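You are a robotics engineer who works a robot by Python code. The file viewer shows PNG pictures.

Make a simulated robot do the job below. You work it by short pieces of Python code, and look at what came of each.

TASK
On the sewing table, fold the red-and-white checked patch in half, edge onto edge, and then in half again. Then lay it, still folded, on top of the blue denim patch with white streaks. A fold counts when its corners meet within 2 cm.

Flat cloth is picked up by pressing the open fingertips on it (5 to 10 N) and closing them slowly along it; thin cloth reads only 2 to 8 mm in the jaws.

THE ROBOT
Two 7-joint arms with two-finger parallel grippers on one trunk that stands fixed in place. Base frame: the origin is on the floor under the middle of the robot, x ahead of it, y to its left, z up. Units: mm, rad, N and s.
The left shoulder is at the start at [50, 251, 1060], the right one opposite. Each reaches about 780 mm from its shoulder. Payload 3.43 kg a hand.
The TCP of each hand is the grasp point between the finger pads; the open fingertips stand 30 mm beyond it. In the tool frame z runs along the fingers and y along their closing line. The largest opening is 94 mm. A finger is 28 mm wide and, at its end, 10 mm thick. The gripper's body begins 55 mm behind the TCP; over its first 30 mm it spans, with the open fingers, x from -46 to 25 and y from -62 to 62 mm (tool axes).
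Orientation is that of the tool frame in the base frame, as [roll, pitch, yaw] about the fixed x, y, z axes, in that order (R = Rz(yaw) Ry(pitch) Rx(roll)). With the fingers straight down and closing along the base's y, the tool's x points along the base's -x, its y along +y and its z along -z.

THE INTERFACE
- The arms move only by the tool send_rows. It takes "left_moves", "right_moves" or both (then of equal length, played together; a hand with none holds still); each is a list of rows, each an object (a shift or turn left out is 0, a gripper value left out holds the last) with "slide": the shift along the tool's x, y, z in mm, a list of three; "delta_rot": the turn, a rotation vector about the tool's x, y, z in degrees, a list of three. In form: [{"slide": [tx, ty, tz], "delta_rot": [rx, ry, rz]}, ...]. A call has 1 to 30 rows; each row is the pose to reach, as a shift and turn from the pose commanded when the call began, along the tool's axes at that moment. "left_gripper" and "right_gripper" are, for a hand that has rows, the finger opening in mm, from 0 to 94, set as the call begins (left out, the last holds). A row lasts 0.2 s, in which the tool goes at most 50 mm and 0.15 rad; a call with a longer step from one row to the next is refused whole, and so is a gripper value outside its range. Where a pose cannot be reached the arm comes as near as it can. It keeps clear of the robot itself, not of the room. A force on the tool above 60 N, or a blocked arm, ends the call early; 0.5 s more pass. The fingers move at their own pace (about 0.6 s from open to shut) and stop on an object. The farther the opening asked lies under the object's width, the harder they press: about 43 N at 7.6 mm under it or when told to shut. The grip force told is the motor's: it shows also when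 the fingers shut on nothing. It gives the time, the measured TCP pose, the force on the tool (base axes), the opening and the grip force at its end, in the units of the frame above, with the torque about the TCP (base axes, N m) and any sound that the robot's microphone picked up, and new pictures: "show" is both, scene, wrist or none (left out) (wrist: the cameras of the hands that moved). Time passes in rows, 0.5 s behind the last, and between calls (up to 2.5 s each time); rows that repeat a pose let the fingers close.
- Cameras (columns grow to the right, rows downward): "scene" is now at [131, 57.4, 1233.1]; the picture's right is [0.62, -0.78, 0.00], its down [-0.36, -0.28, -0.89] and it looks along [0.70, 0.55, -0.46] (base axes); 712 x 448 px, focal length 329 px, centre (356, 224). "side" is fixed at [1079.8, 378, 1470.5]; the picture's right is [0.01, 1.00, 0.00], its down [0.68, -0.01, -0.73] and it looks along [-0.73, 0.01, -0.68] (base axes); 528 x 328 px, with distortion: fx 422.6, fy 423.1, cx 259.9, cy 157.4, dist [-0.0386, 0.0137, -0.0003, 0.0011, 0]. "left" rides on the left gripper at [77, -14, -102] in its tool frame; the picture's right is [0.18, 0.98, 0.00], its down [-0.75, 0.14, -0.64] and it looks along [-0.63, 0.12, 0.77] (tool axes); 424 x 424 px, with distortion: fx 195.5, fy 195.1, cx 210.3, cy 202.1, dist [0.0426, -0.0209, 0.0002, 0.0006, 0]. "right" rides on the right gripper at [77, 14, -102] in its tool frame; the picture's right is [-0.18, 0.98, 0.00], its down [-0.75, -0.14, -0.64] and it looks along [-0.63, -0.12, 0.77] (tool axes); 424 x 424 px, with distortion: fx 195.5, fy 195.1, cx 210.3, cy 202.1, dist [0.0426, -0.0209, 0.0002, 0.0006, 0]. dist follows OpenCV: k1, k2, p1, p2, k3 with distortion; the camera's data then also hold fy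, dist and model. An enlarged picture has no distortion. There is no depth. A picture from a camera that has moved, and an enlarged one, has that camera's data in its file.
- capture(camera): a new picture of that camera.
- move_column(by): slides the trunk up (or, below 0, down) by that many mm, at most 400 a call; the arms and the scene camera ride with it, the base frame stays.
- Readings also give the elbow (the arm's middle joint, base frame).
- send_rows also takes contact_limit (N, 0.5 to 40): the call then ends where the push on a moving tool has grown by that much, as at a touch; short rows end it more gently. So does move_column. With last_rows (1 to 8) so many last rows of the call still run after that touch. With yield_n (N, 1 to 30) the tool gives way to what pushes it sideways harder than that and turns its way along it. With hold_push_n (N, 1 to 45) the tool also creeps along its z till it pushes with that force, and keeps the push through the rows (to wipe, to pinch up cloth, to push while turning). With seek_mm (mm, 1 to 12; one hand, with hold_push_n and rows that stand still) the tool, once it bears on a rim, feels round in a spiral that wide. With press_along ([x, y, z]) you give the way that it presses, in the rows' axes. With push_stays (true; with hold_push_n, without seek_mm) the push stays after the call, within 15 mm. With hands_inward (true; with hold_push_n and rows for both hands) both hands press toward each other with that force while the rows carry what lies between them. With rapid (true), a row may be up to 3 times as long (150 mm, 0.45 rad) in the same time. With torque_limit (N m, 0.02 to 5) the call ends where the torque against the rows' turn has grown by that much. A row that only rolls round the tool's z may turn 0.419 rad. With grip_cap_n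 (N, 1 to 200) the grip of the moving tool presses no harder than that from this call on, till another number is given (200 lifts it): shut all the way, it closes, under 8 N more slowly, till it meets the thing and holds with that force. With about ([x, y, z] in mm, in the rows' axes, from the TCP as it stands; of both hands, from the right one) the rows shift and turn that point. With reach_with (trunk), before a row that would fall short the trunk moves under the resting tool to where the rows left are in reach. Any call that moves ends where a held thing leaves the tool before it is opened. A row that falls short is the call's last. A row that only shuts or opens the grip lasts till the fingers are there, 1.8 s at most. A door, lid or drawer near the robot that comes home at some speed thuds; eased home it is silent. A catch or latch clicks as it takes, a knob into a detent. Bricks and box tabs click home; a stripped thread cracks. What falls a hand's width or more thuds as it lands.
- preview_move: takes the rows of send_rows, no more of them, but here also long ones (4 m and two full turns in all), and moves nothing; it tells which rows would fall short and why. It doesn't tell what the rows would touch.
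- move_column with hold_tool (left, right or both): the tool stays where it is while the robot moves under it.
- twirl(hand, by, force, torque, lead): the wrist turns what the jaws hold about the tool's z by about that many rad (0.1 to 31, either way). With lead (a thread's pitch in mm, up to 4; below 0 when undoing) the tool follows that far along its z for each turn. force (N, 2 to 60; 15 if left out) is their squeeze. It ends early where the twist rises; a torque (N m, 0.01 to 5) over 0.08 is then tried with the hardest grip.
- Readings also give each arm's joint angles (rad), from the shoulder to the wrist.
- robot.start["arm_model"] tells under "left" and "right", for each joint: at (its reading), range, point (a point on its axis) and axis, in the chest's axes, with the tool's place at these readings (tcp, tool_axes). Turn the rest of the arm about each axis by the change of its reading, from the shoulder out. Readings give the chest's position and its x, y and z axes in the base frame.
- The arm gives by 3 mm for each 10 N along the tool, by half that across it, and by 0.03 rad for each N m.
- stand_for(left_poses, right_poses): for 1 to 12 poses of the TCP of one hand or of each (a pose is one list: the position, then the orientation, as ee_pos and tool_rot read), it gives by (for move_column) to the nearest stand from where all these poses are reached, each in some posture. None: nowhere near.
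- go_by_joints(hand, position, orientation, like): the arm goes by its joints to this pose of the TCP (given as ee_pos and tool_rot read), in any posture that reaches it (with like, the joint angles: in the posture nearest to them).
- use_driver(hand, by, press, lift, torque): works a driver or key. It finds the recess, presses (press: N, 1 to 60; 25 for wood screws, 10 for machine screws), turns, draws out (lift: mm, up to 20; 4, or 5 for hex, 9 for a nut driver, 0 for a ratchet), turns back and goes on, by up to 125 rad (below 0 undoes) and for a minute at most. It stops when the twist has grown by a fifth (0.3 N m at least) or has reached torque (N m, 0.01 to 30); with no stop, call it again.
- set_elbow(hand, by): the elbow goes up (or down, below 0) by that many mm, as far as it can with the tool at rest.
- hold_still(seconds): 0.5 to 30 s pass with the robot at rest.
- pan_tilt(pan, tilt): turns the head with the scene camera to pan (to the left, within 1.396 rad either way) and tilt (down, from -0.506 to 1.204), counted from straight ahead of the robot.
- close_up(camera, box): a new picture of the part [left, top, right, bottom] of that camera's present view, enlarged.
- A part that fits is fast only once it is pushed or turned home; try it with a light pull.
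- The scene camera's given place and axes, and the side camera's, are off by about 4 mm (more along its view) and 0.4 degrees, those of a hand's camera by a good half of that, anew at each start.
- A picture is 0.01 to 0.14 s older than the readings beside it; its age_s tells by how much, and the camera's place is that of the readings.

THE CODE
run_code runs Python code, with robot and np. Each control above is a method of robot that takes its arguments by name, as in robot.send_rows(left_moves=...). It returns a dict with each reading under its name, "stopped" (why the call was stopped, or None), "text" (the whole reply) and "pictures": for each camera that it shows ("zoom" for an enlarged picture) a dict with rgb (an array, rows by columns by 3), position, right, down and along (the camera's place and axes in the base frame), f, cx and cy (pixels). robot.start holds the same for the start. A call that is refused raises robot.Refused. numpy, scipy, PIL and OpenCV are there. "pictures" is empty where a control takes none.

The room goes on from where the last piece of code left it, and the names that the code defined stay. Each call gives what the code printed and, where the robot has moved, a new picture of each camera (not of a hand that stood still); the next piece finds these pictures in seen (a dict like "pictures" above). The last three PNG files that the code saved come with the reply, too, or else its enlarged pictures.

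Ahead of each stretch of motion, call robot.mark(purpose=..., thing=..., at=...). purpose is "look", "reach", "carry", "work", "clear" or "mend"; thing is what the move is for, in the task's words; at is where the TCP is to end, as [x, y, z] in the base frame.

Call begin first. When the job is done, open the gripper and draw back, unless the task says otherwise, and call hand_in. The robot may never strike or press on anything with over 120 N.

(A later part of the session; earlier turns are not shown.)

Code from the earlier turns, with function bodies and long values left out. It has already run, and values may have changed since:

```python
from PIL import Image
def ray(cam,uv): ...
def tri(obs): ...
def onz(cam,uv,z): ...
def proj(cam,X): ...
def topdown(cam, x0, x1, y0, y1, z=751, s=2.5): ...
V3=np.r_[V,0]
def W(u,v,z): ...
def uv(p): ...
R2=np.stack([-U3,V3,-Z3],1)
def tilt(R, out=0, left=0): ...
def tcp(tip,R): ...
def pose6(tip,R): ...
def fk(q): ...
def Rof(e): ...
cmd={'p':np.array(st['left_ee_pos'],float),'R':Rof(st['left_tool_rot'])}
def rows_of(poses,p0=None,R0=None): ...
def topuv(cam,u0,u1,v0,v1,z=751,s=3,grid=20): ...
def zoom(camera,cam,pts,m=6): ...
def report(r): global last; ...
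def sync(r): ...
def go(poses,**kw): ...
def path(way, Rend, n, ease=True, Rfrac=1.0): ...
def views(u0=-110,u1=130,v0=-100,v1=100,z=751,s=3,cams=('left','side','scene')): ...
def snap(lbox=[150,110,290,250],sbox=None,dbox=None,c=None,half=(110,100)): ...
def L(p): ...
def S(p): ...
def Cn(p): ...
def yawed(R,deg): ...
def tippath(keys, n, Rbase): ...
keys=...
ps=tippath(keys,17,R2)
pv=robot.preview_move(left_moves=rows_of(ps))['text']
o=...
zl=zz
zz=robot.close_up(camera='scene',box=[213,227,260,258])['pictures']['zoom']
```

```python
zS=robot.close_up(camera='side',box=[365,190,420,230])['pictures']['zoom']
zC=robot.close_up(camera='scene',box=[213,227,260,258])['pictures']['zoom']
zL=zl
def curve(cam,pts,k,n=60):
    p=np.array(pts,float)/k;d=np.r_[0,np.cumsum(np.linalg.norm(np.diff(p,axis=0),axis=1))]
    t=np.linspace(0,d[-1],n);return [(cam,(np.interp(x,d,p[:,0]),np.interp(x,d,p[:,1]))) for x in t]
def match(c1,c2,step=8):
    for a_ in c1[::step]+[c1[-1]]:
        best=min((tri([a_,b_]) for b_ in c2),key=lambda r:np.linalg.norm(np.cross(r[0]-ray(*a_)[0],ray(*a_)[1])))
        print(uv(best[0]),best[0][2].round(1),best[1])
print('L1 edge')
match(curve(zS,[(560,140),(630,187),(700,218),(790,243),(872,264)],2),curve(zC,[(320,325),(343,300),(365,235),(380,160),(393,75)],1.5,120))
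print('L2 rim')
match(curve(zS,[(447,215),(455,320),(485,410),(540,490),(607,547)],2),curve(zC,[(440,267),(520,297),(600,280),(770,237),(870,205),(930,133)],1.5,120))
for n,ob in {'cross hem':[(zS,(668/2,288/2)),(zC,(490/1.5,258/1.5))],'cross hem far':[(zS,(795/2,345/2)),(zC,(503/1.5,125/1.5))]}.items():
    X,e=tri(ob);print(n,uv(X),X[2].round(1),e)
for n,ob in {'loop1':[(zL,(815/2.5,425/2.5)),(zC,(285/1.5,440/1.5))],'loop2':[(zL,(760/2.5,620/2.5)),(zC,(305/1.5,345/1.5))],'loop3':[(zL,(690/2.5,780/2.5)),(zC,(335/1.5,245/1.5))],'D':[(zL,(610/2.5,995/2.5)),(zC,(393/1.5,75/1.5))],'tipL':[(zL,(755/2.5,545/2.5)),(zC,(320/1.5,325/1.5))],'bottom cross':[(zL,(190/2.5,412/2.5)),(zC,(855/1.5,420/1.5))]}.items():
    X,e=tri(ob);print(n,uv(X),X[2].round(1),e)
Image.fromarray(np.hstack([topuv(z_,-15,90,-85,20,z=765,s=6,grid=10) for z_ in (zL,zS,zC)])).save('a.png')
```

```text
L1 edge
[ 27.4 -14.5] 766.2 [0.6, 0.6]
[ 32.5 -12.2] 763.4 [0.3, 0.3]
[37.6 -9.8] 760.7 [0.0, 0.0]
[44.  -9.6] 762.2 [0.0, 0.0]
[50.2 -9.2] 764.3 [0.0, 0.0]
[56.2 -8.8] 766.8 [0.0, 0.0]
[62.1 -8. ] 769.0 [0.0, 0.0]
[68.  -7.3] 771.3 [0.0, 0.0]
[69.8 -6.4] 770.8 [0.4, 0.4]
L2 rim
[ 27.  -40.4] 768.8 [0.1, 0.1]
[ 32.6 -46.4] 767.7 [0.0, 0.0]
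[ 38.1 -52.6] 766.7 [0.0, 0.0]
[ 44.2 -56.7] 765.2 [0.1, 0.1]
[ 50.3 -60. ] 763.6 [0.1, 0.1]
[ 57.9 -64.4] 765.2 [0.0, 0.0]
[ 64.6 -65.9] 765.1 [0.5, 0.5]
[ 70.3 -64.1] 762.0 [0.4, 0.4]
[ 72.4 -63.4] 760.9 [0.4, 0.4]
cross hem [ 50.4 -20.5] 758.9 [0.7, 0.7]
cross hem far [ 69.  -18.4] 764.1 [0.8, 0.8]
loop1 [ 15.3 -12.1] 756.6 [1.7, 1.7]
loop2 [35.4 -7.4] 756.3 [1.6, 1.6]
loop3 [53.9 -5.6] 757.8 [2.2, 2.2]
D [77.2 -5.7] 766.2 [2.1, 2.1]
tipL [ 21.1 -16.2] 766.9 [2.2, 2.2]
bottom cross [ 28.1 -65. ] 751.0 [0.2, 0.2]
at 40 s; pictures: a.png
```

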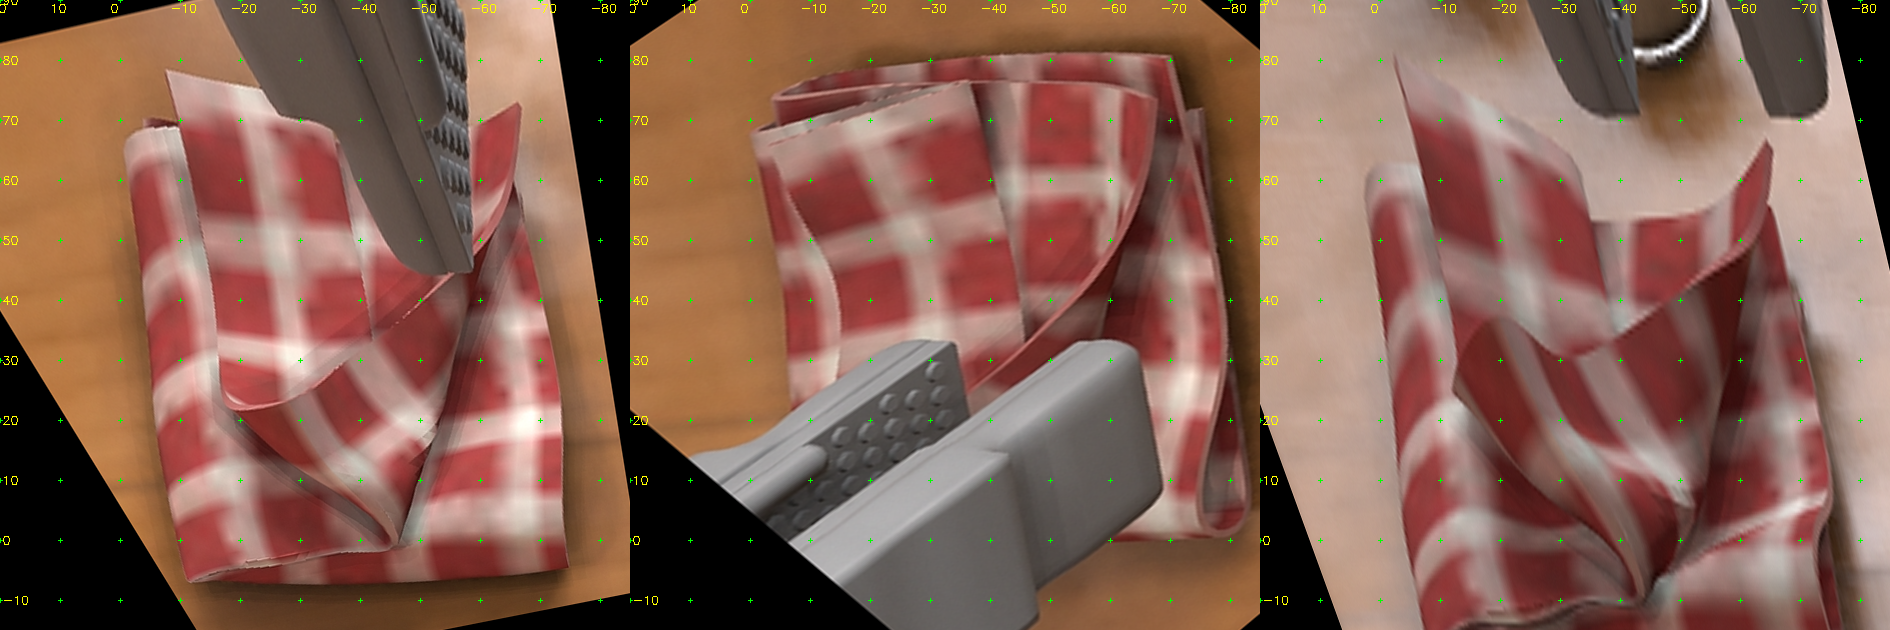

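```python
sync(last)
def fingerpath(keys,n,gap,side=+1):
    k=np.array(keys,float);d=np.r_[0,np.cumsum(np.linalg.norm(np.diff(k[:,:3],axis=0),axis=1)+0.3*np.linalg.norm(np.diff(k[:,3:],axis=0),axis=1))]
    from scipy.interpolate import PchipInterpolator
    cs=PchipInterpolator(d,k);out=[]
    for i in range(1,n+1):
        u,v,z,o_,l_,y_=cs(d[-1]*i/n);R=yawed(tilt(R2,o_,l_),y_);out.append((tcp(W(u,v,z)-side*gap/2*R[:,1],R),R))
    return out
ps=fingerpath([(33,-33.5,796.6,11.5,0,0),(27,-8,789,8,0,-4),(22,3,774,5,0,-8),(21,2,762,4.5,0,-8)],8,80)
ps+=fingerpath([(21,2,762,4.5,0,-8),(20,-16,761.5,4.5,0,-8),(18,-30,763,4.5,0,-8),(16,-42,765,4.5,0,-8)],9,80)
ps2=fingerpath([(16,-42,765,4.5,0,-8),(13,-60,767,4.5,0,-8),(12,-72,768,4.5,0,-8)],5,80)
robot.mark(purpose='mend',thing='curled-back end of the checked patch',at=[float(x) for x in ps2[-1][0]])
pv=robot.preview_move(left_moves=rows_of(ps+ps2))['text'];print(pv)
if 'every row' in pv:
    r=go(ps,left_gripper=80)
    o=snap(lbox=[170,60,370,260],c=(35,-30),half=(50,55))
```

```text
every row is in reach
stopped None | tip uv [ 11.1 -82.5] z 765.3 | F [0.3, 0.9, 0.0] T [-0.02, 0.03, 0.0] | gap 80.0 grip 0.1 | q [-1.07, 2.175, 0.515, 0.805, 2.215, -1.269, 0.169] elbow [213.1, 491.6, 1037.3] chest [0.3, -0.1, 967.5]
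at 44 s; pictures: scene, left, side, a.png, b.png, c.png
```

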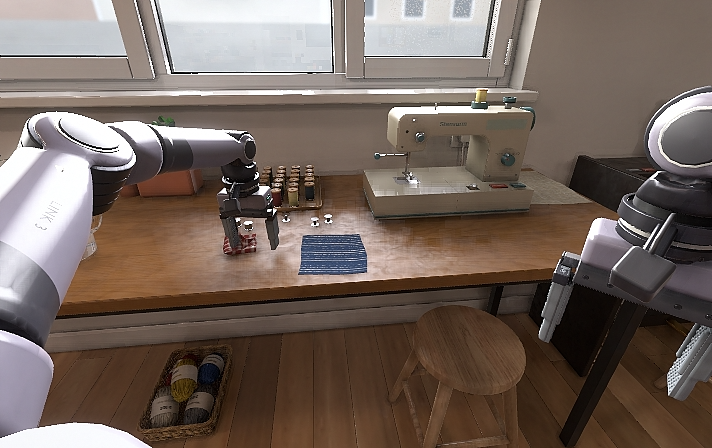

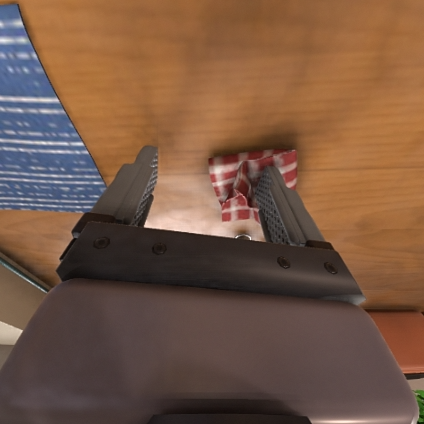

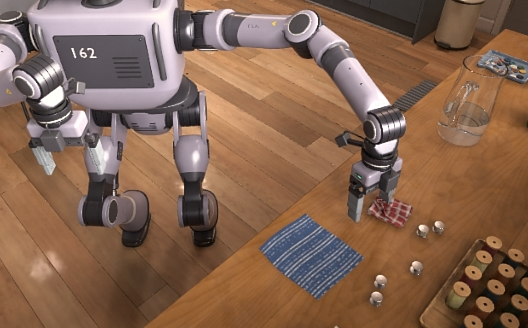

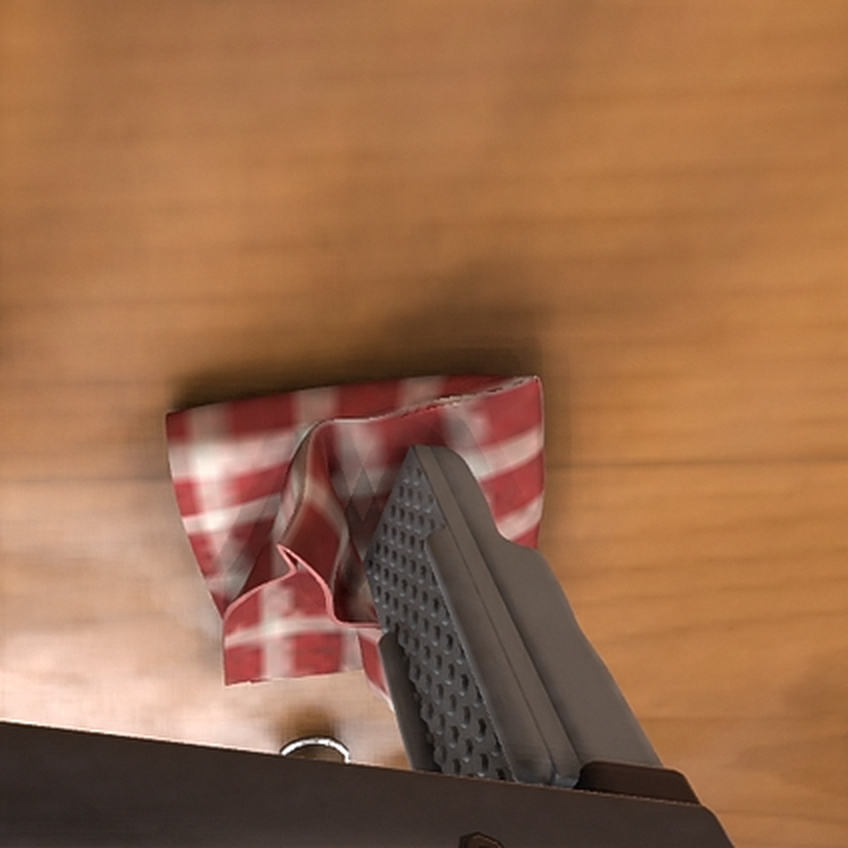

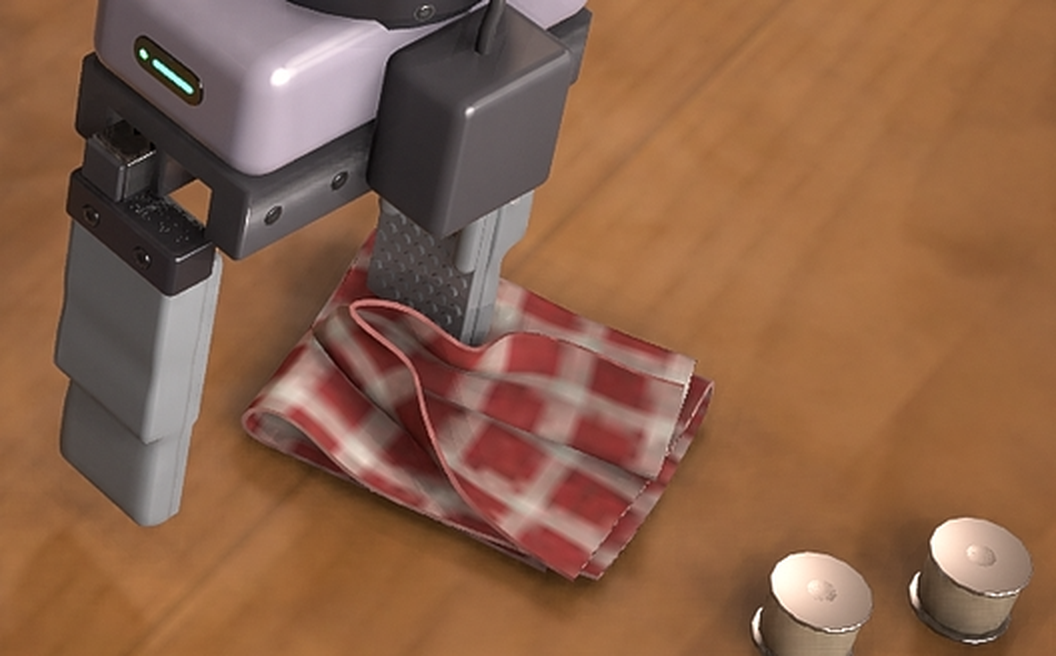

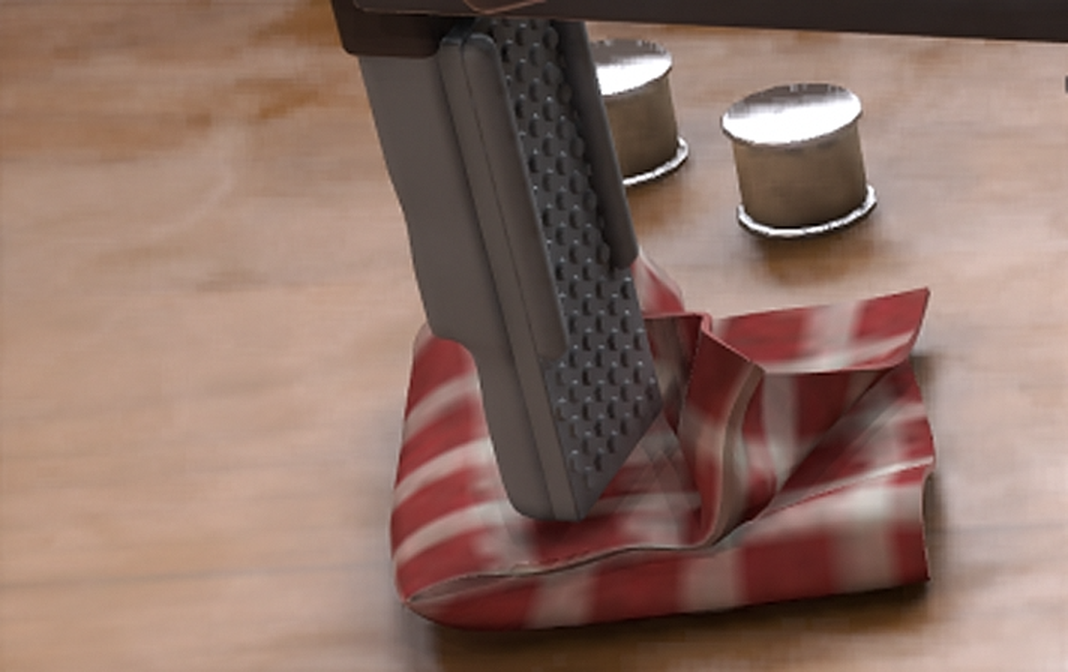

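```python
cl,cs_,cc_=o['left'],o['side'],o['scene']
for n,ob in {'B':[S((597,580)),Cn((912,357))],'A':[S((574,579)),Cn((929,288)),L((225,686))],'creaseR':[L((166,412)),Cn((929,578)),S((243,425))],'kink':[L((322,420)),Cn((712,545)),S((312,330))],'bend':[L((539,377)),Cn((403,603))],'E':[L((279,546)),Cn((762,368)),S((351,305))],'e2':[L((333,618)),Cn((703,316)),S((478,348))],'Zfront':[S((660,478)),Cn((683,312))],'farbend':[S((712,384)),Cn((425,330))]}.items():
    X,e=tri(ob);print(n,uv(X),X[2].round(1),e)
for z in (765,770,775): print('D',z,uv(onz(*S((696,360)),z)))
print('C',uv(onz(*S((545,572)),751)))
zS=robot.close_up(camera='side',box=[365,190,420,230])['pictures']['zoom']
zC=robot.close_up(camera='scene',box=[217,227,264,258])['pictures']['zoom']
zL=robot.close_up(camera='left',box=[203,135,303,235])['pictures']['zoom']
Image.fromarray(np.hstack([topuv(z_,-20,90,-100,15,z=762,s=5,grid=10) for z_ in (zL,zS,zC)])).save('a.png')
Image.fromarray(zS['rgb']).resize((1056,656),Image.LANCZOS).save('b.png')
Image.fromarray(zL['rgb']).resize((1060,1060),Image.LANCZOS).save('c.png')
```

```text
B [ 80.2 -57.8] 746.1 [3.0, 3.0]
A [ 80.1 -65.9] 757.2 [0.5, 1.8, 1.8]
creaseR [  5.9 -83.5] 752.8 [2.2, 2.1, 0.6]
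kink [  1.5 -56. ] 760.6 [1.7, 1.5, 0.6]
bend [ -3.8 -15.6] 753.7 [1.9, 1.9]
E [ 12.2 -63.2] 782.9 [2.2, 2.0, 0.5]
e2 [ 35.3 -48.4] 777.7 [2.4, 1.9, 1.0]
Zfront [ 75.  -28.7] 755.4 [0.6, 0.6]
farbend [66.5  4.7] 756.3 [1.5, 1.5]
D 765 [63.3 -2. ]
D 770 [65.1 -6.6]
D 775 [ 66.9 -11.2]
C [ 72.9 -64.7]
at 44 s; pictures: a.png, b.png, c.png
```

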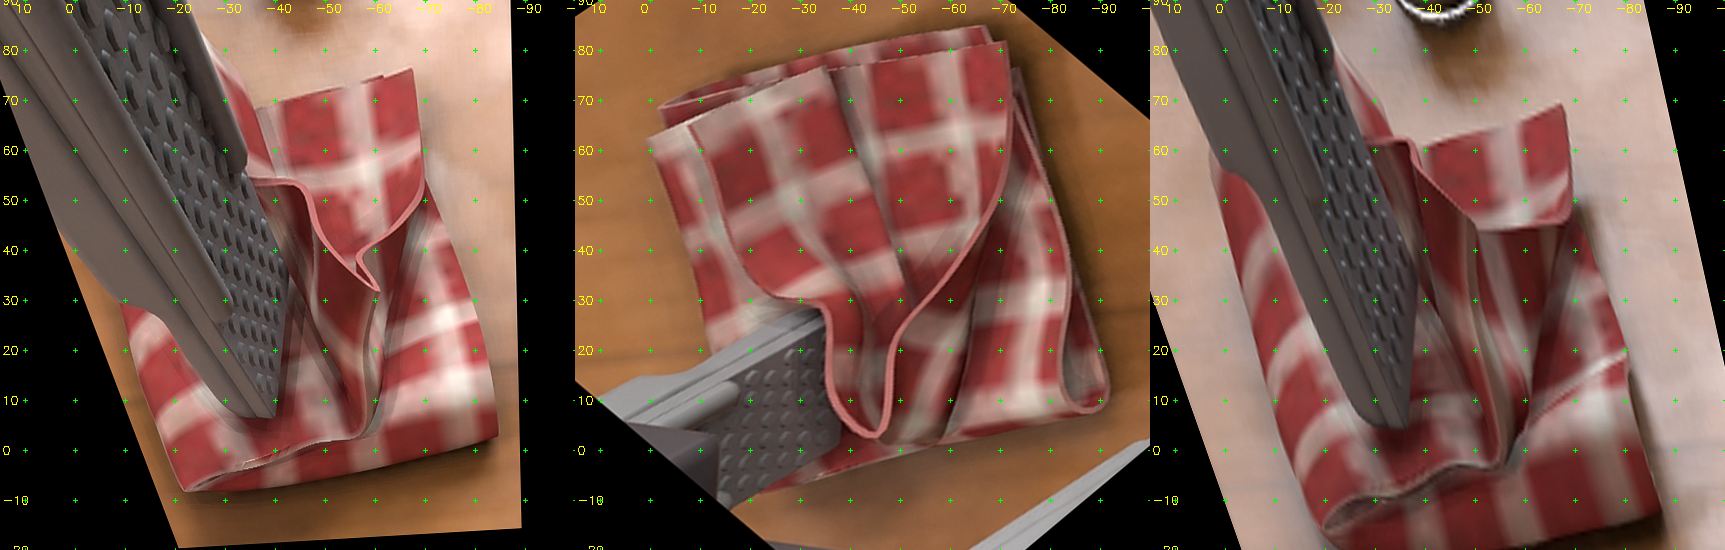

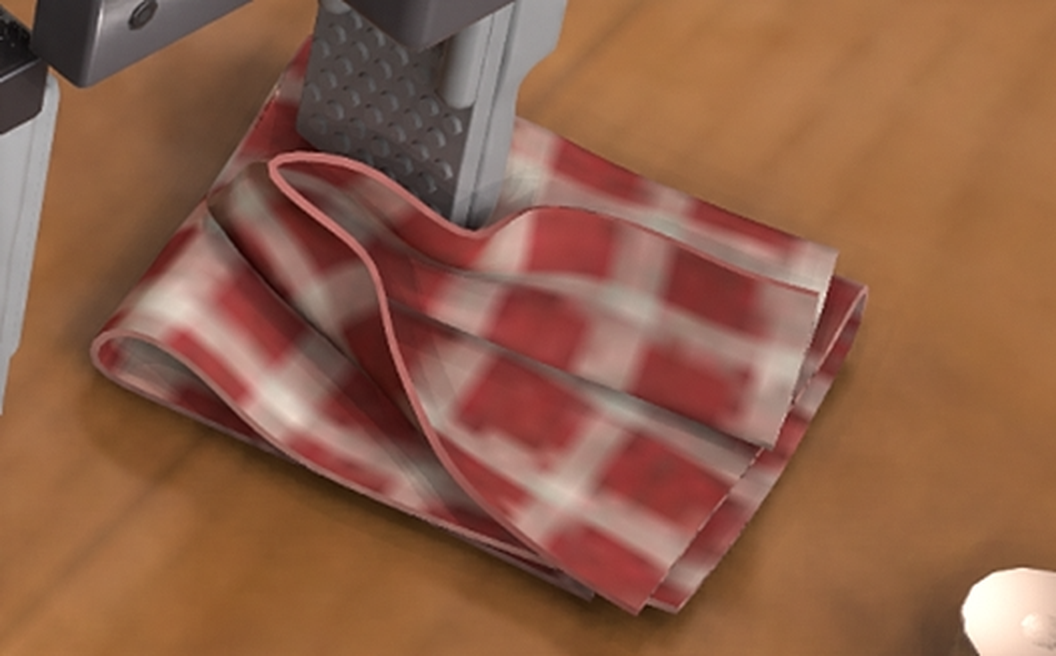

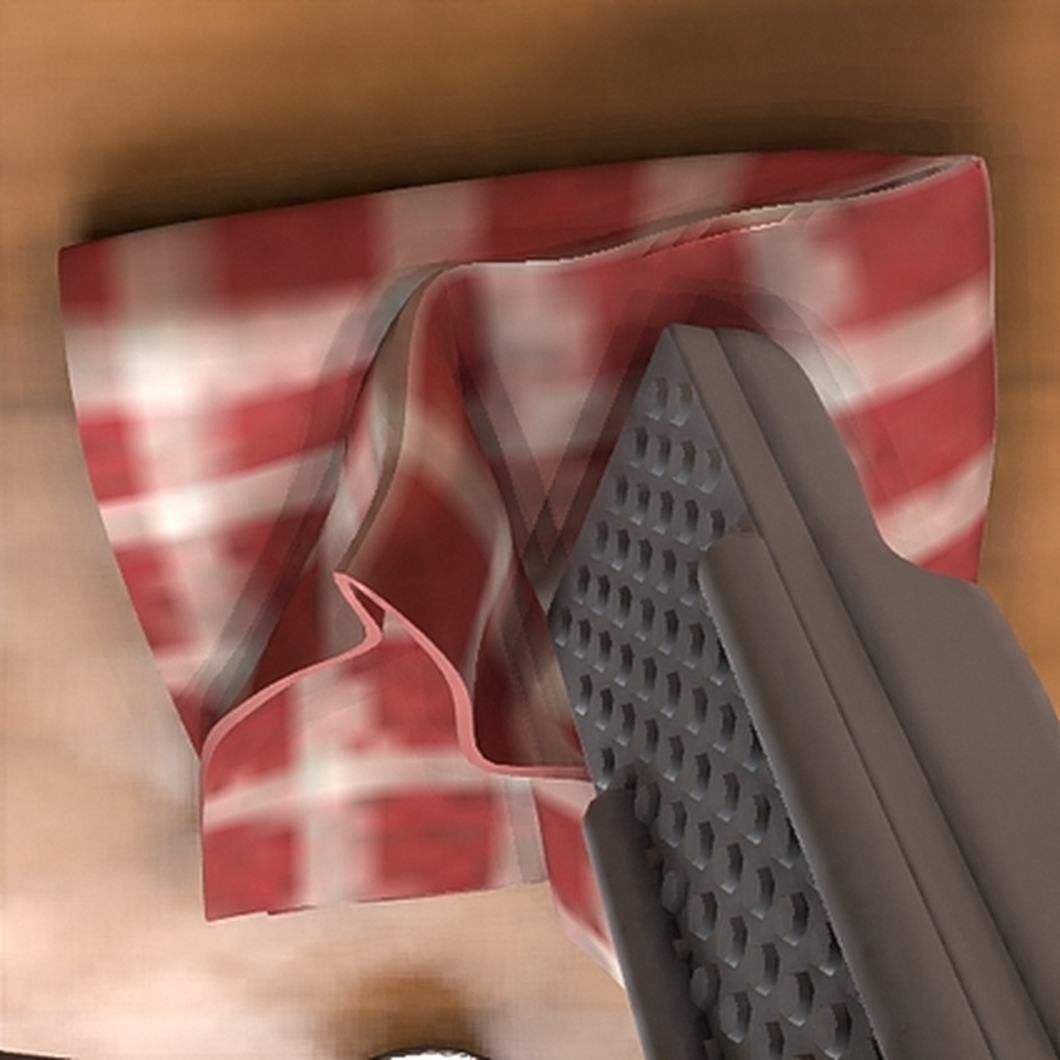

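```python
sync(last)
ps=fingerpath([(16.7,-42.9,765.3,4.5,0,-8),(18,-24,766,5,0,-2),(30,-8,766,9,0,8),(46,-1,766,13,0,16)],9,80)
pv=robot.preview_move(left_moves=rows_of(ps))['text'];print(pv)
if 'every row' in pv:
    r=go(ps)
    o=snap(lbox=[130,90,330,290],c=(35,-35),half=(50,55))
```

```text
every row is in reach
stopped None | tip uv [ 56.8 -40.1] z 767.6 | F [0.4, 0.3, 0.0] T [0.01, -0.01, 0.02] | gap 80.0 grip 0.0 | q [-1.176, 2.213, 0.494, 0.602, 2.229, -1.176, 0.464] elbow [225.7, 485.3, 1020.9] chest [0.3, -0.1, 967.5]
at 46 s; pictures: scene, left, side, a.png, b.png, c.png
```

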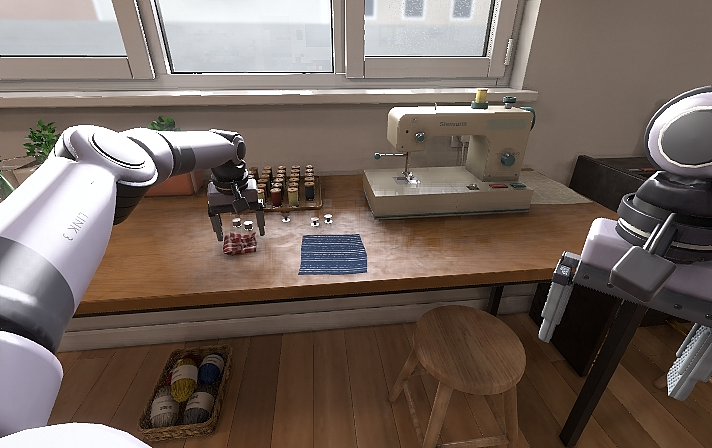

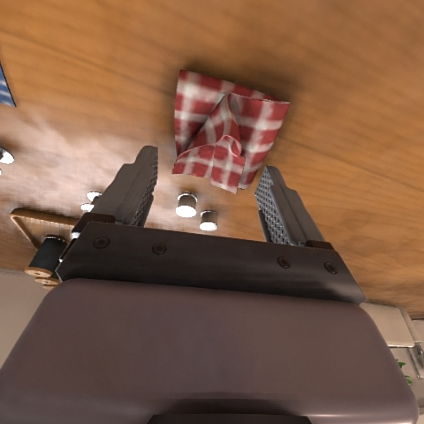

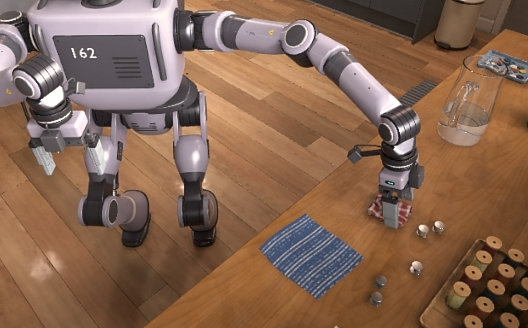

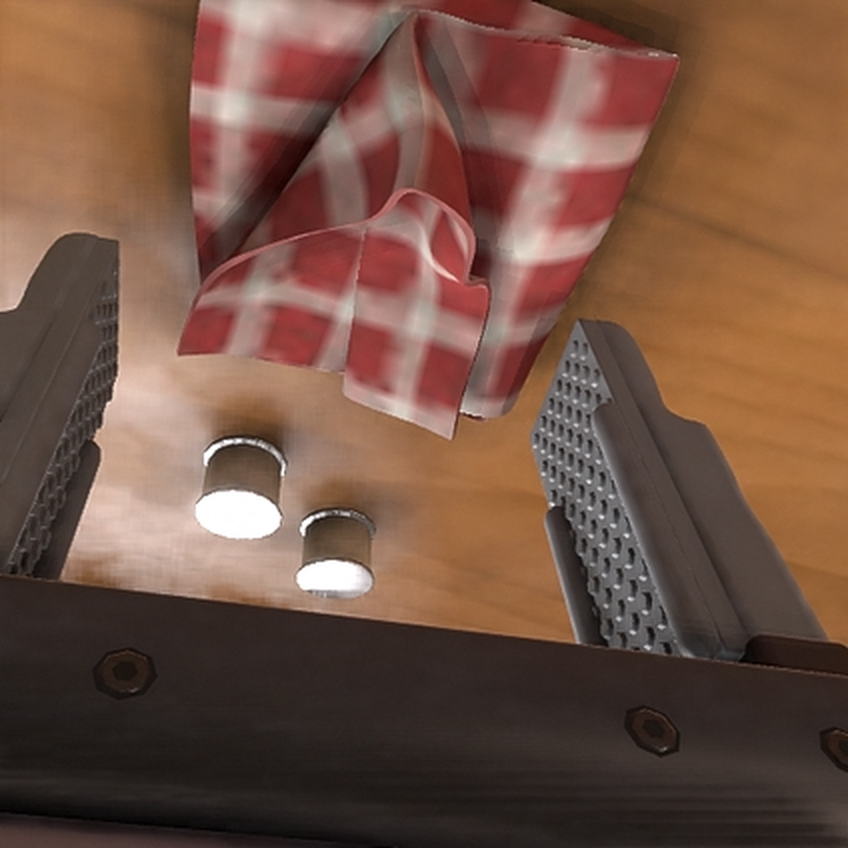

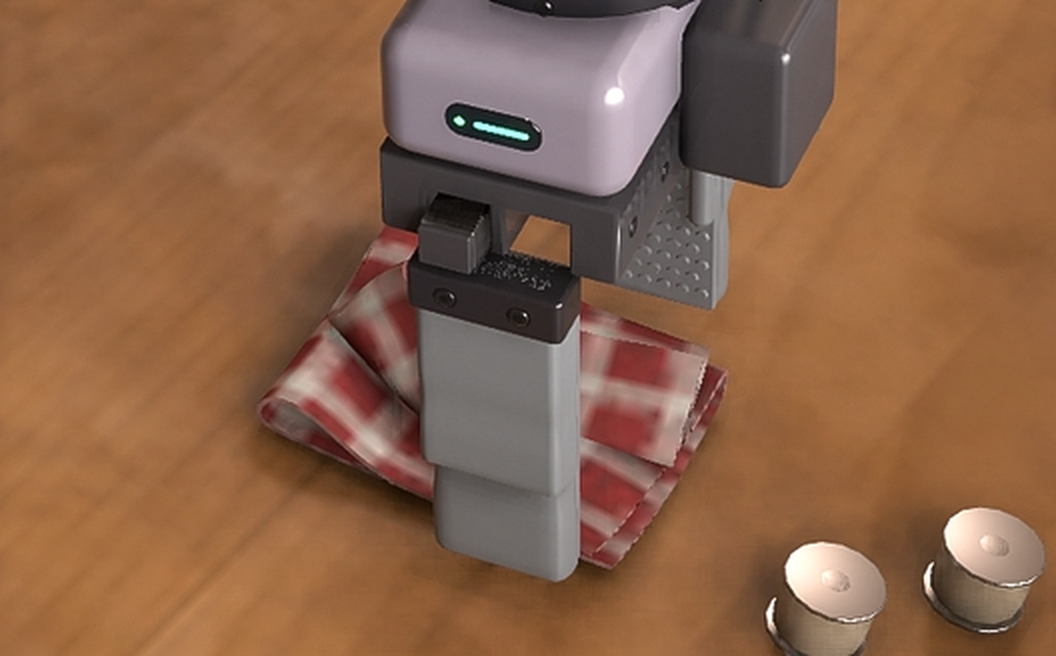

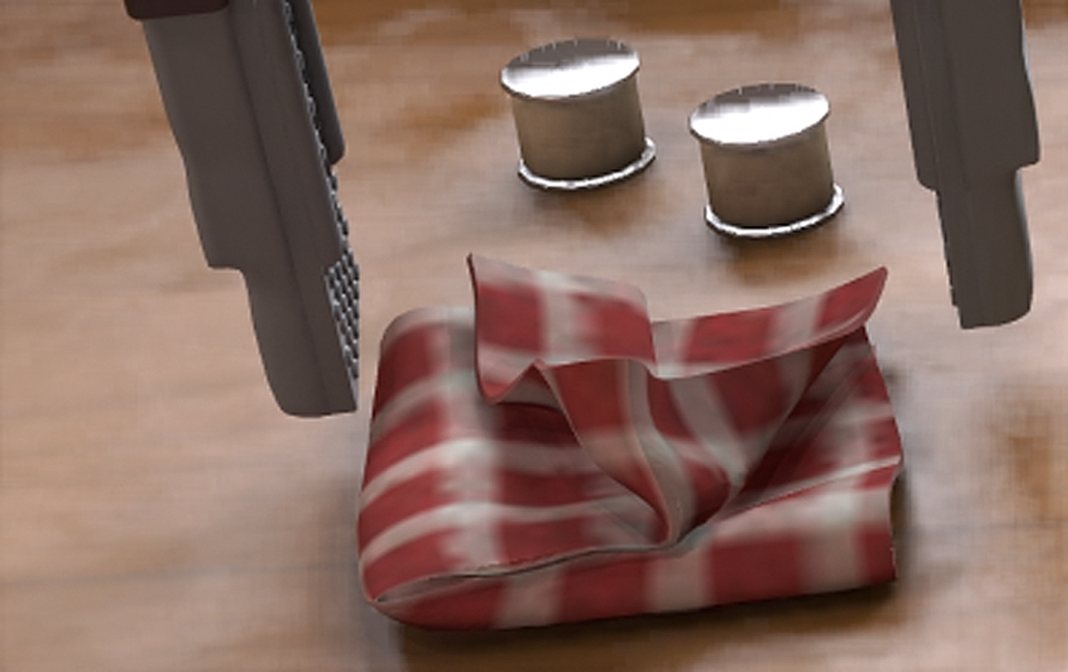

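```python
cl,cs_,cc_=o['left'],o['side'],o['scene']
for n,ob in {'D':[L((452,438)),Cn((470,255))],'D side':[S((698,365)),Cn((470,255))],'D side2':[S((710,352)),Cn((470,255))],'D LS':[S((698,365)),L((452,438))],'E':[L((405,190)),Cn((635,360))],'e1':[L((470,240)),Cn((535,362))],'e2':[L((478,285)),Cn((495,402))],'A':[L((178,354)),Cn((884,267))],'kink':[L((415,12)),Cn((672,543))],'kinkS':[S((329,320)),Cn((672,543))],'bend':[L((679,55)),Cn((368,603))],'Zfront':[S((672,466)),Cn((645,295))],'ZfrontL':[L((345,397)),Cn((645,295))],'loopx':[L((557,155)),Cn((478,520))],'loopx2':[L((530,245)),Cn((463,450))]}.items():
    X,e=tri(ob);print(n,uv(X),X[2].round(1),e)
match(curve(cl,[(478,285),(488,292),(481,330),(468,385),(452,438)],2,30),curve(cc_,[(495,402),(481,392),(476,360),(474,300),(470,255)],1.5,120),5)
R=Rof(last['left_tool_rot']);p=np.array(last['left_ee_pos'])
for x_ in (14,-14):
    X=p+R@[x_,40,30];print('finger corner',uv(X),X[2].round(1),proj(cl,X)*2,proj(cs_,X)*2,proj(cc_,X)*1.5)
zS=robot.close_up(camera='side',box=[385,195,420,222])['pictures']['zoom']
Image.fromarray(zS['rgb']).resize((1056,656),Image.LANCZOS).save('b.png')
```

```text
D [76.9 -4. ] 763.6 [0.6, 0.6]
D side [65.3 -9.3] 769.1 [1.6, 1.6]
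D side2 [65.6 -7.8] 770.3 [0.3, 0.3]
D LS [ 66.6 -12.5] 772.5 [1.5, 1.5]
E [ 19.4 -47.7] 778.2 [1.1, 1.1]
e1 [ 24.5 -32.7] 774.8 [1.9, 1.9]
e2 [ 42.7 -18.4] 758.0 [1.6, 1.6]
A [ 85.4 -62.8] 757.4 [1.6, 1.6]
kink [  6.3 -53.1] 756.8 [1.2, 1.2]
kinkS [  0.8 -54.4] 759.7 [0.6, 0.6]
bend [ -4.7 -14.8] 754.2 [1.1, 1.1]
Zfront [ 75.  -29.1] 757.6 [0.5, 0.5]
ZfrontL [ 89.6 -24. ] 749.9 [0.6, 0.6]
loopx [ 16.2 -22.1] 754.8 [0.0, 0.0]
loopx2 [ 31.6 -16. ] 756.9 [0.5, 0.5]
[ 42.7 -18.4] 758.0 [1.6, 1.6]
[ 48.6 -14.3] 755.0 [0.0, 0.0]
[58.2 -8.9] 751.1 [0.0, 0.0]
[65.1 -6. ] 751.6 [0.0, 0.0]
[70.2 -4.6] 754.7 [0.0, 0.0]
[76.3 -3. ] 757.0 [0.0, 0.0]
[82.4 -0.8] 757.9 [0.0, 0.0]
finger corner [32.8 -5.3] 764.6 [[582.3 301.9]] [[586.4 279.2]] [[383.3 400.6]]
finger corner [59.   2.1] 771.0 [[530.8 427.2]] [[711.5 311.7]] [[383.9 271.8]]
at 46 s; pictures: b.png
```

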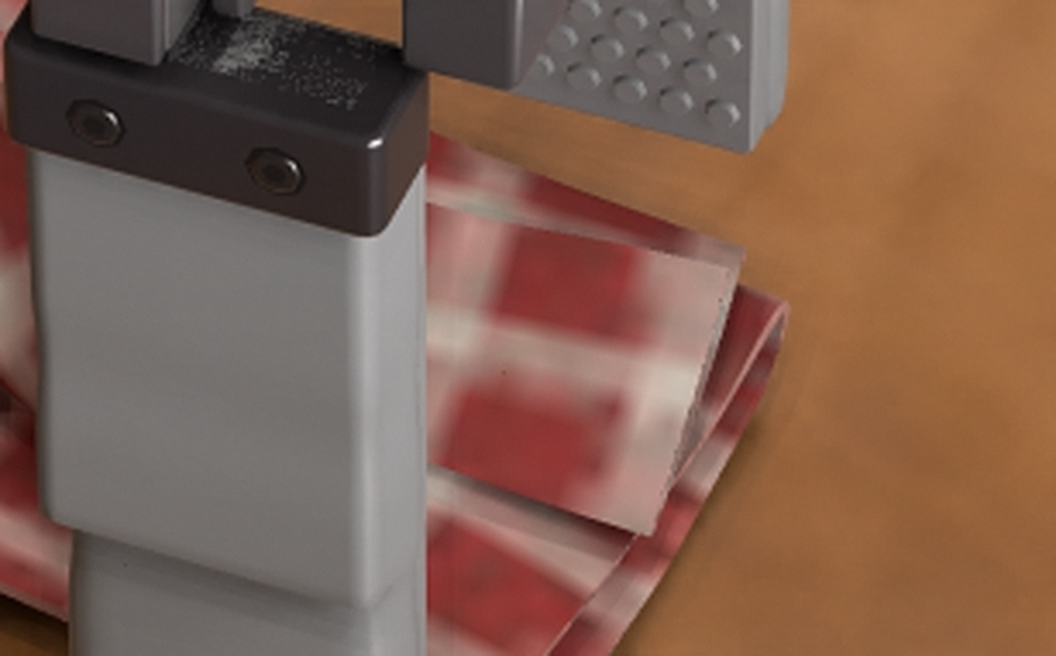

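```python
L_=lambda p:L((p[0],p[1]-15.5)); C_=lambda p:Cn((p[0]+27,p[1]-10)); S_=lambda p:S((p[0],p[1]+2))
zs2=lambda p:(zS,(p[0]/2,p[1]/2+1.5))
for n,ob in {'D':[L_((452,438)),C_((470,255)),zs2((727,269))],'D LS':[L_((452,438)),zs2((727,269))],'E':[L_((405,190)),C_((635,360))],'e1':[L_((470,240)),C_((535,362))],'e2':[L_((478,285)),C_((495,402))],'A':[L_((178,354)),C_((884,267))],'kink':[L_((415,12)),C_((672,543)),S_((329,320))],'bend':[L_((679,55)),C_((368,603))],'Zfront':[zs2((652,535)),L_((345,397))],'loopx':[L_((557,155)),C_((478,520))],'loopx2':[L_((530,245)),C_((463,450))],'L1loopfar':[zs2((745,255)),L_((505,414))],'hemcross':[zs2((470,315)),L_((422,318))],'hemedge':[zs2((490,210)),L_((480,340))]}.items():
    X,e=tri(ob);print(n,uv(X),X[2].round(1),e)
match(curve(zS,[(430,203),(520,219),(620,243),(727,270)],2,20),curve(cl,[(478,270),(488,277),(481,315),(468,370),(452,423)],2,100),4)
```

```text
D [ 65.9 -11.8] 771.2 [0.7, 0.3, 0.6]
D LS [ 65.9 -11.5] 770.8 [0.6, 0.6]
E [ 15.4 -51.6] 782.0 [0.4, 0.4]
e1 [ 19.4 -37.5] 779.5 [0.8, 0.8]
e2 [ 35.9 -24.3] 763.8 [0.7, 0.7]
A [ 79.7 -66.5] 760.8 [0.8, 0.8]
kink [  2.5 -56.9] 761.2 [0.9, 0.7, 0.5]
bend [ -7.3 -19.1] 757.6 [0.3, 0.3]
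Zfront [ 75.9 -31.2] 759.2 [0.2, 0.2]
loopx [ 12.2 -26.8] 759.1 [0.9, 0.9]
loopx2 [ 25.9 -21.6] 762.1 [0.3, 0.3]
L1loopfar [62.8 -0.3] 761.8 [0.3, 0.3]
hemcross [ 50.3 -26.4] 760.7 [1.9, 1.9]
hemedge [ 45.8 -17.5] 765.3 [1.0, 1.0]
[ 42.  -20.5] 766.5 [0.0, 0.0]
[ 47.1 -18.6] 768.1 [0.0, 0.0]
[ 52.2 -16.7] 769.3 [0.0, 0.0]
[ 57.4 -15.1] 770.7 [0.0, 0.0]
[ 62.6 -13.6] 772.0 [0.0, 0.0]
[ 65.8 -11.5] 771.0 [0.6, 0.6]
at 46 s; pictures: none, as the robot has not moved
```

```python
keys=[(46,-1,766,13,0,16),(51,-8,765,15,0,19),(54,-16,765,15.5,0,19),(56.5,-23.5,771,16,0,19),(58,-31,772.5,16.5,0,19),(57,-46,769.5,16.5,0,18)]
ps=fingerpath(keys,13,80)
pv=robot.preview_move(left_moves=rows_of(ps))['text'];print(pv)
if 'every row' in pv:
    r=go(ps)
    o=snap(lbox=[150,70,350,270],c=(35,-35),half=(50,55))
```

```text
every row is in reach
stopped None | tip uv [ 68.5 -83.3] z 768.2 | F [-1.0, 0.5, 0.5] T [0.0, 0.02, -0.01] | gap 80.0 grip 0.1 | q [-1.166, 2.412, 0.101, 0.593, 2.618, -1.063, 0.506] elbow [261.4, 448.8, 1034.4] chest [-0.4, -0.1, 964.6]
at 49 s; pictures: scene, left, side, a.png, b.png, c.png
```

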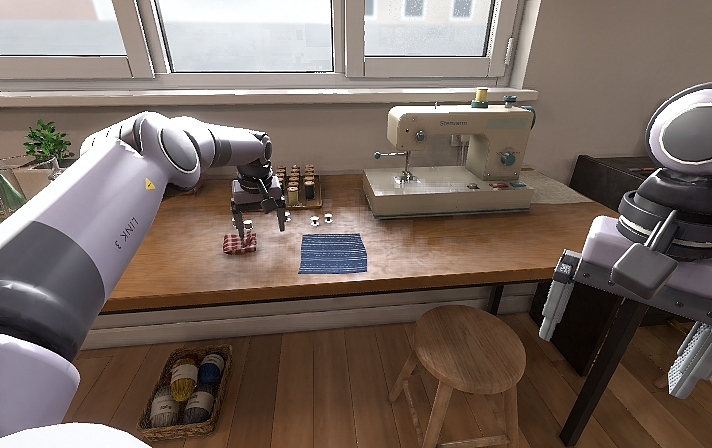

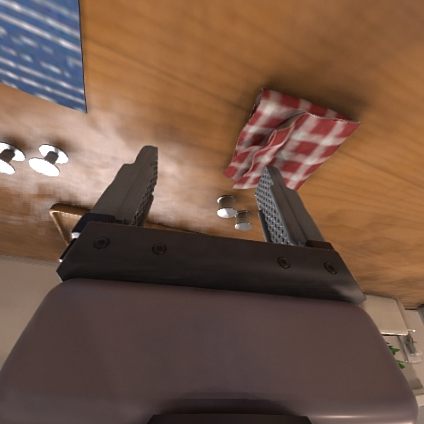

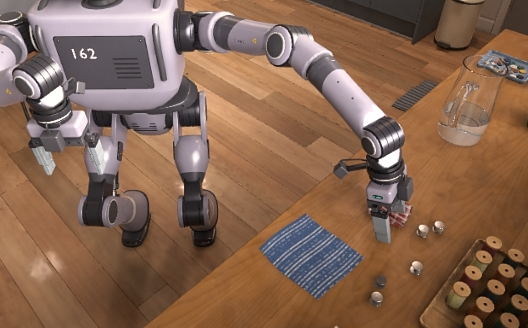

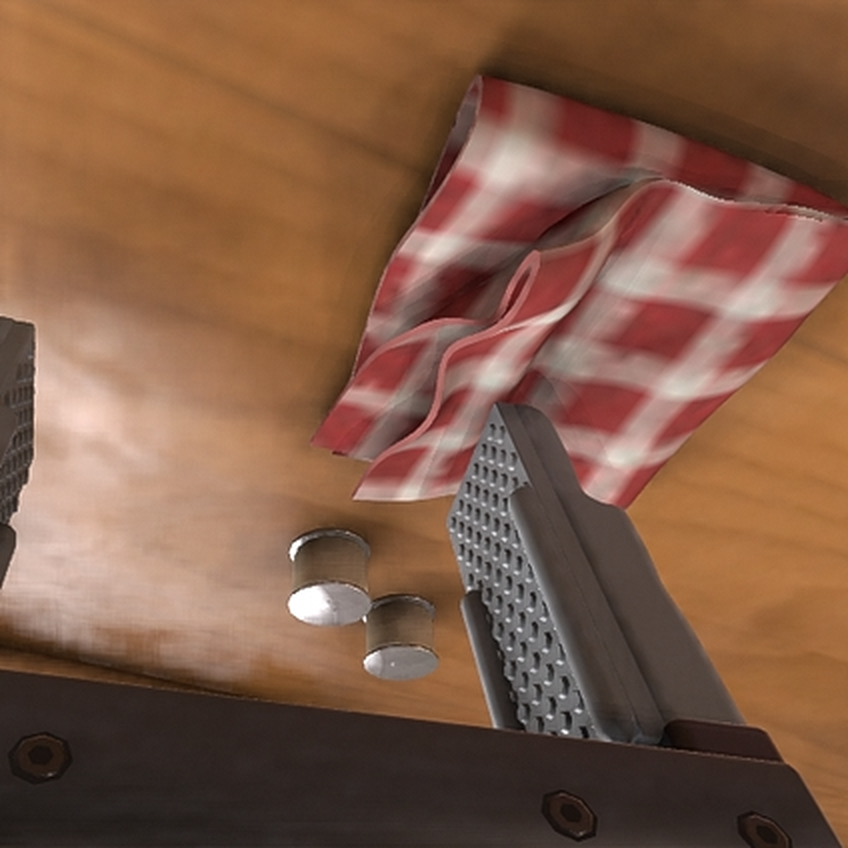

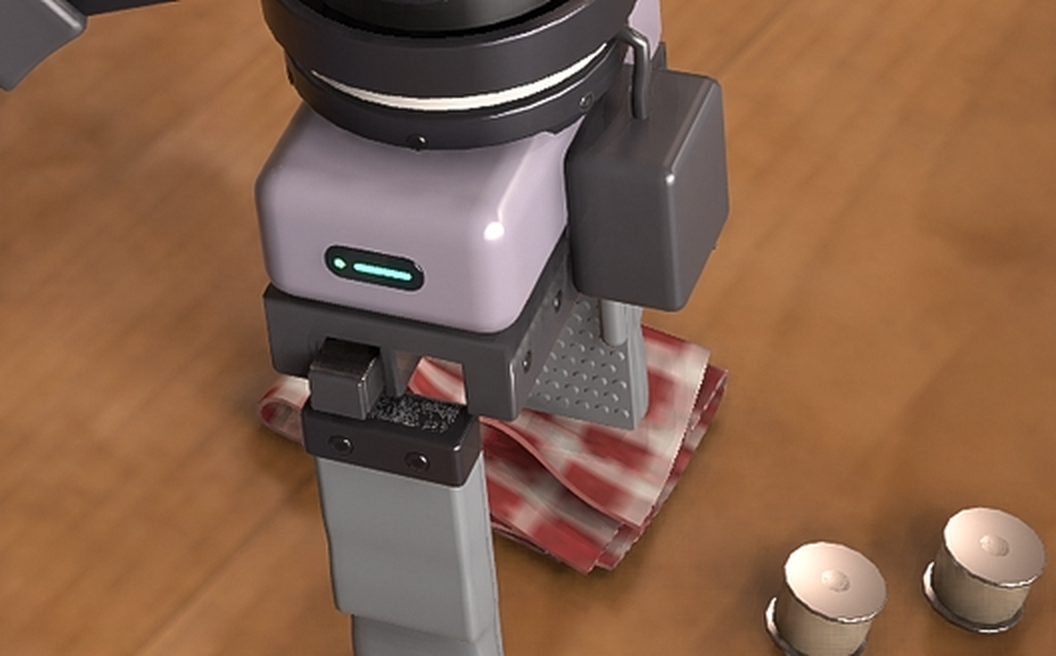

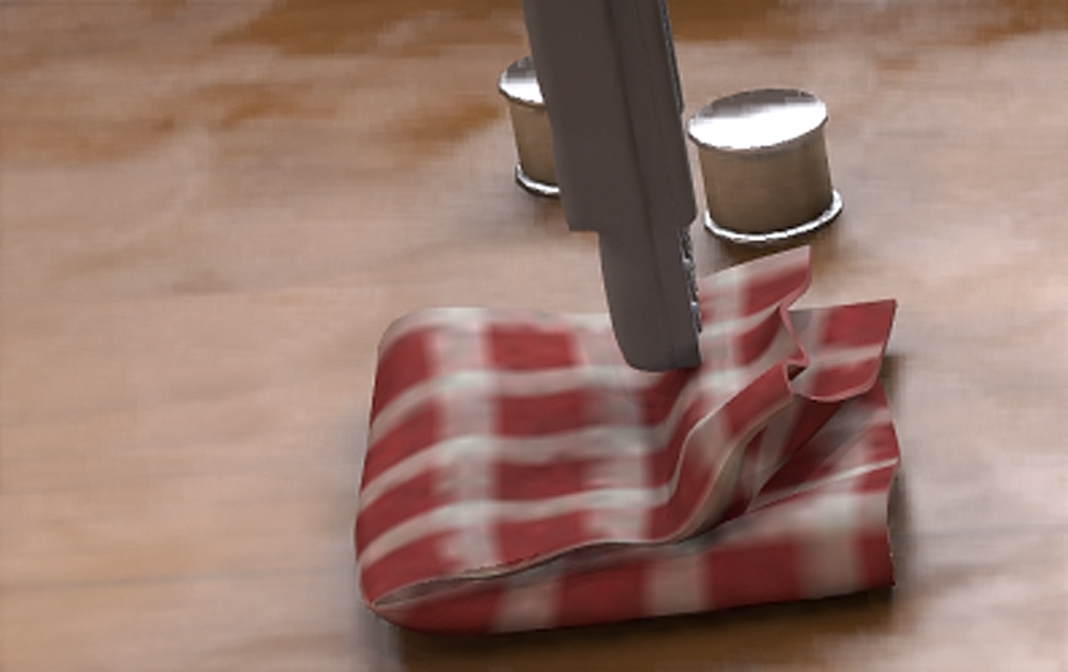

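```python
cl,cs_,cc_=o['left'],o['side'],o['scene']
R=Rof(last['left_tool_rot']);p=np.array(last['left_ee_pos'])
for x_ in (14,-14):
    X=p+R@[x_,40,30];print('finger corner',uv(X),X[2].round(1),proj(cl,X)*2,proj(cs_,X)*2,proj(cc_,X)*1.5)
L_=lambda p:L((p[0],p[1]-15.5)); C_=lambda p:Cn((p[0]+22,p[1]-10)); S_=lambda p:S((p[0],p[1]+2))
for n,ob in {'D':[L_((353,499)),C_((808,246)),S_((636,527))],'A':[L_((311,445)),C_((896,299)),S_((590,573))],'E':[L_((535,253)),C_((793,364))],'kink':[L_((660,182)),C_((690,541))],'creaseR':[L_((478,76)),C_((893,582)),S_((258,410))],'B':[S_((611,571)),L_((335,453))],'e1':[L_((447,350)),C_((783,308))]}.items():
    X,e=tri(ob);print(n,uv(X),X[2].round(1),e)
```

```text
finger corner [ 43.4 -49.4] 764.6 [[506.4 377.4]] [[504.1 404.7]] [[718.3 364.5]]
finger corner [ 68.9 -41.2] 772.5 [[453.7 503.5]] [[632.8 431.8]] [[701.5 231.4]]
D [ 82.5 -55.6] 764.2 [0.2, 0.3, 0.1]
A [ 80.9 -67.2] 756.1 [0.3, 0.4, 0.4]
E [ 11.5 -75.2] 783.3 [1.2, 1.2]
kink [  3.7 -57.9] 761.6 [1.3, 1.3]
creaseR [  6.4 -84.6] 753.7 [1.5, 1.3, 1.2]
B [ 82.6 -60.2] 753.2 [0.2, 0.2]
e1 [ 32.4 -69.9] 779.5 [3.3, 3.3]
at 49 s; pictures: none, as the robot has not moved
```

```python
sync(last)
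R=cmd['R'];f=cmd['p']+R@[0,40,30];print(uv(f),f[2])
keys=[(*uv(f),f[2],16.5,0,18),(38,-51,768,12.5,0,16),(27,-61,766,10,0,14),(25,-73,762,9,0,13)]
ps=fingerpath(keys,10,80)
dn=fingerpath([(25,-73,762,9,0,13),(25.3,-74.5,758,9,0,13),(25.3,-74.5,752,9,0,13)],4,80)
robot.mark(purpose='work',thing='checked patch, smoothing the second fold',at=[float(x) for x in dn[-2][0]])
pv=robot.preview_move(left_moves=rows_of(ps+dn))['text'];print(pv)
if 'every row' in pv:
    r=go(ps)
    r=go(dn,contact_limit=3)
    o=snap(lbox=[170,90,370,290],c=(35,-45),half=(50,55))
```

```text
[ 56.2 -45.3] 768.5276080772377
every row is in reach
stopped None | tip uv [  34.1 -112.8] z 764.5 | F [0.2, 0.9, -0.1] T [0.04, 0.03, -0.01] | gap 80.0 grip 0.2 | q [-1.115, 2.342, 0.332, 0.721, 2.396, -1.168, 0.531] elbow [249.3, 459.7, 1042.2] chest [-0.4, -0.1, 964.8]
stopped stopped in row 4 (left hand): the force on the tool changed by as much as was asked; the commanded pose now lies on the row's line, as far along as the tool got | tip uv [  33.7 -113.8] z 756.5 | F [-0.5, 0.1, 2.2] T [0.03, 0.05, -0.01] | gap 80.0 grip 0.0 | q [-1.141, 2.346, 0.342, 0.712, 2.4, -1.155, 0.532] elbow [250.2, 456.2, 1038.0] chest [-0.5, -0.1, 964.8]
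at 53 s; pictures: scene, left, side, a.png, b.png, c.png
```

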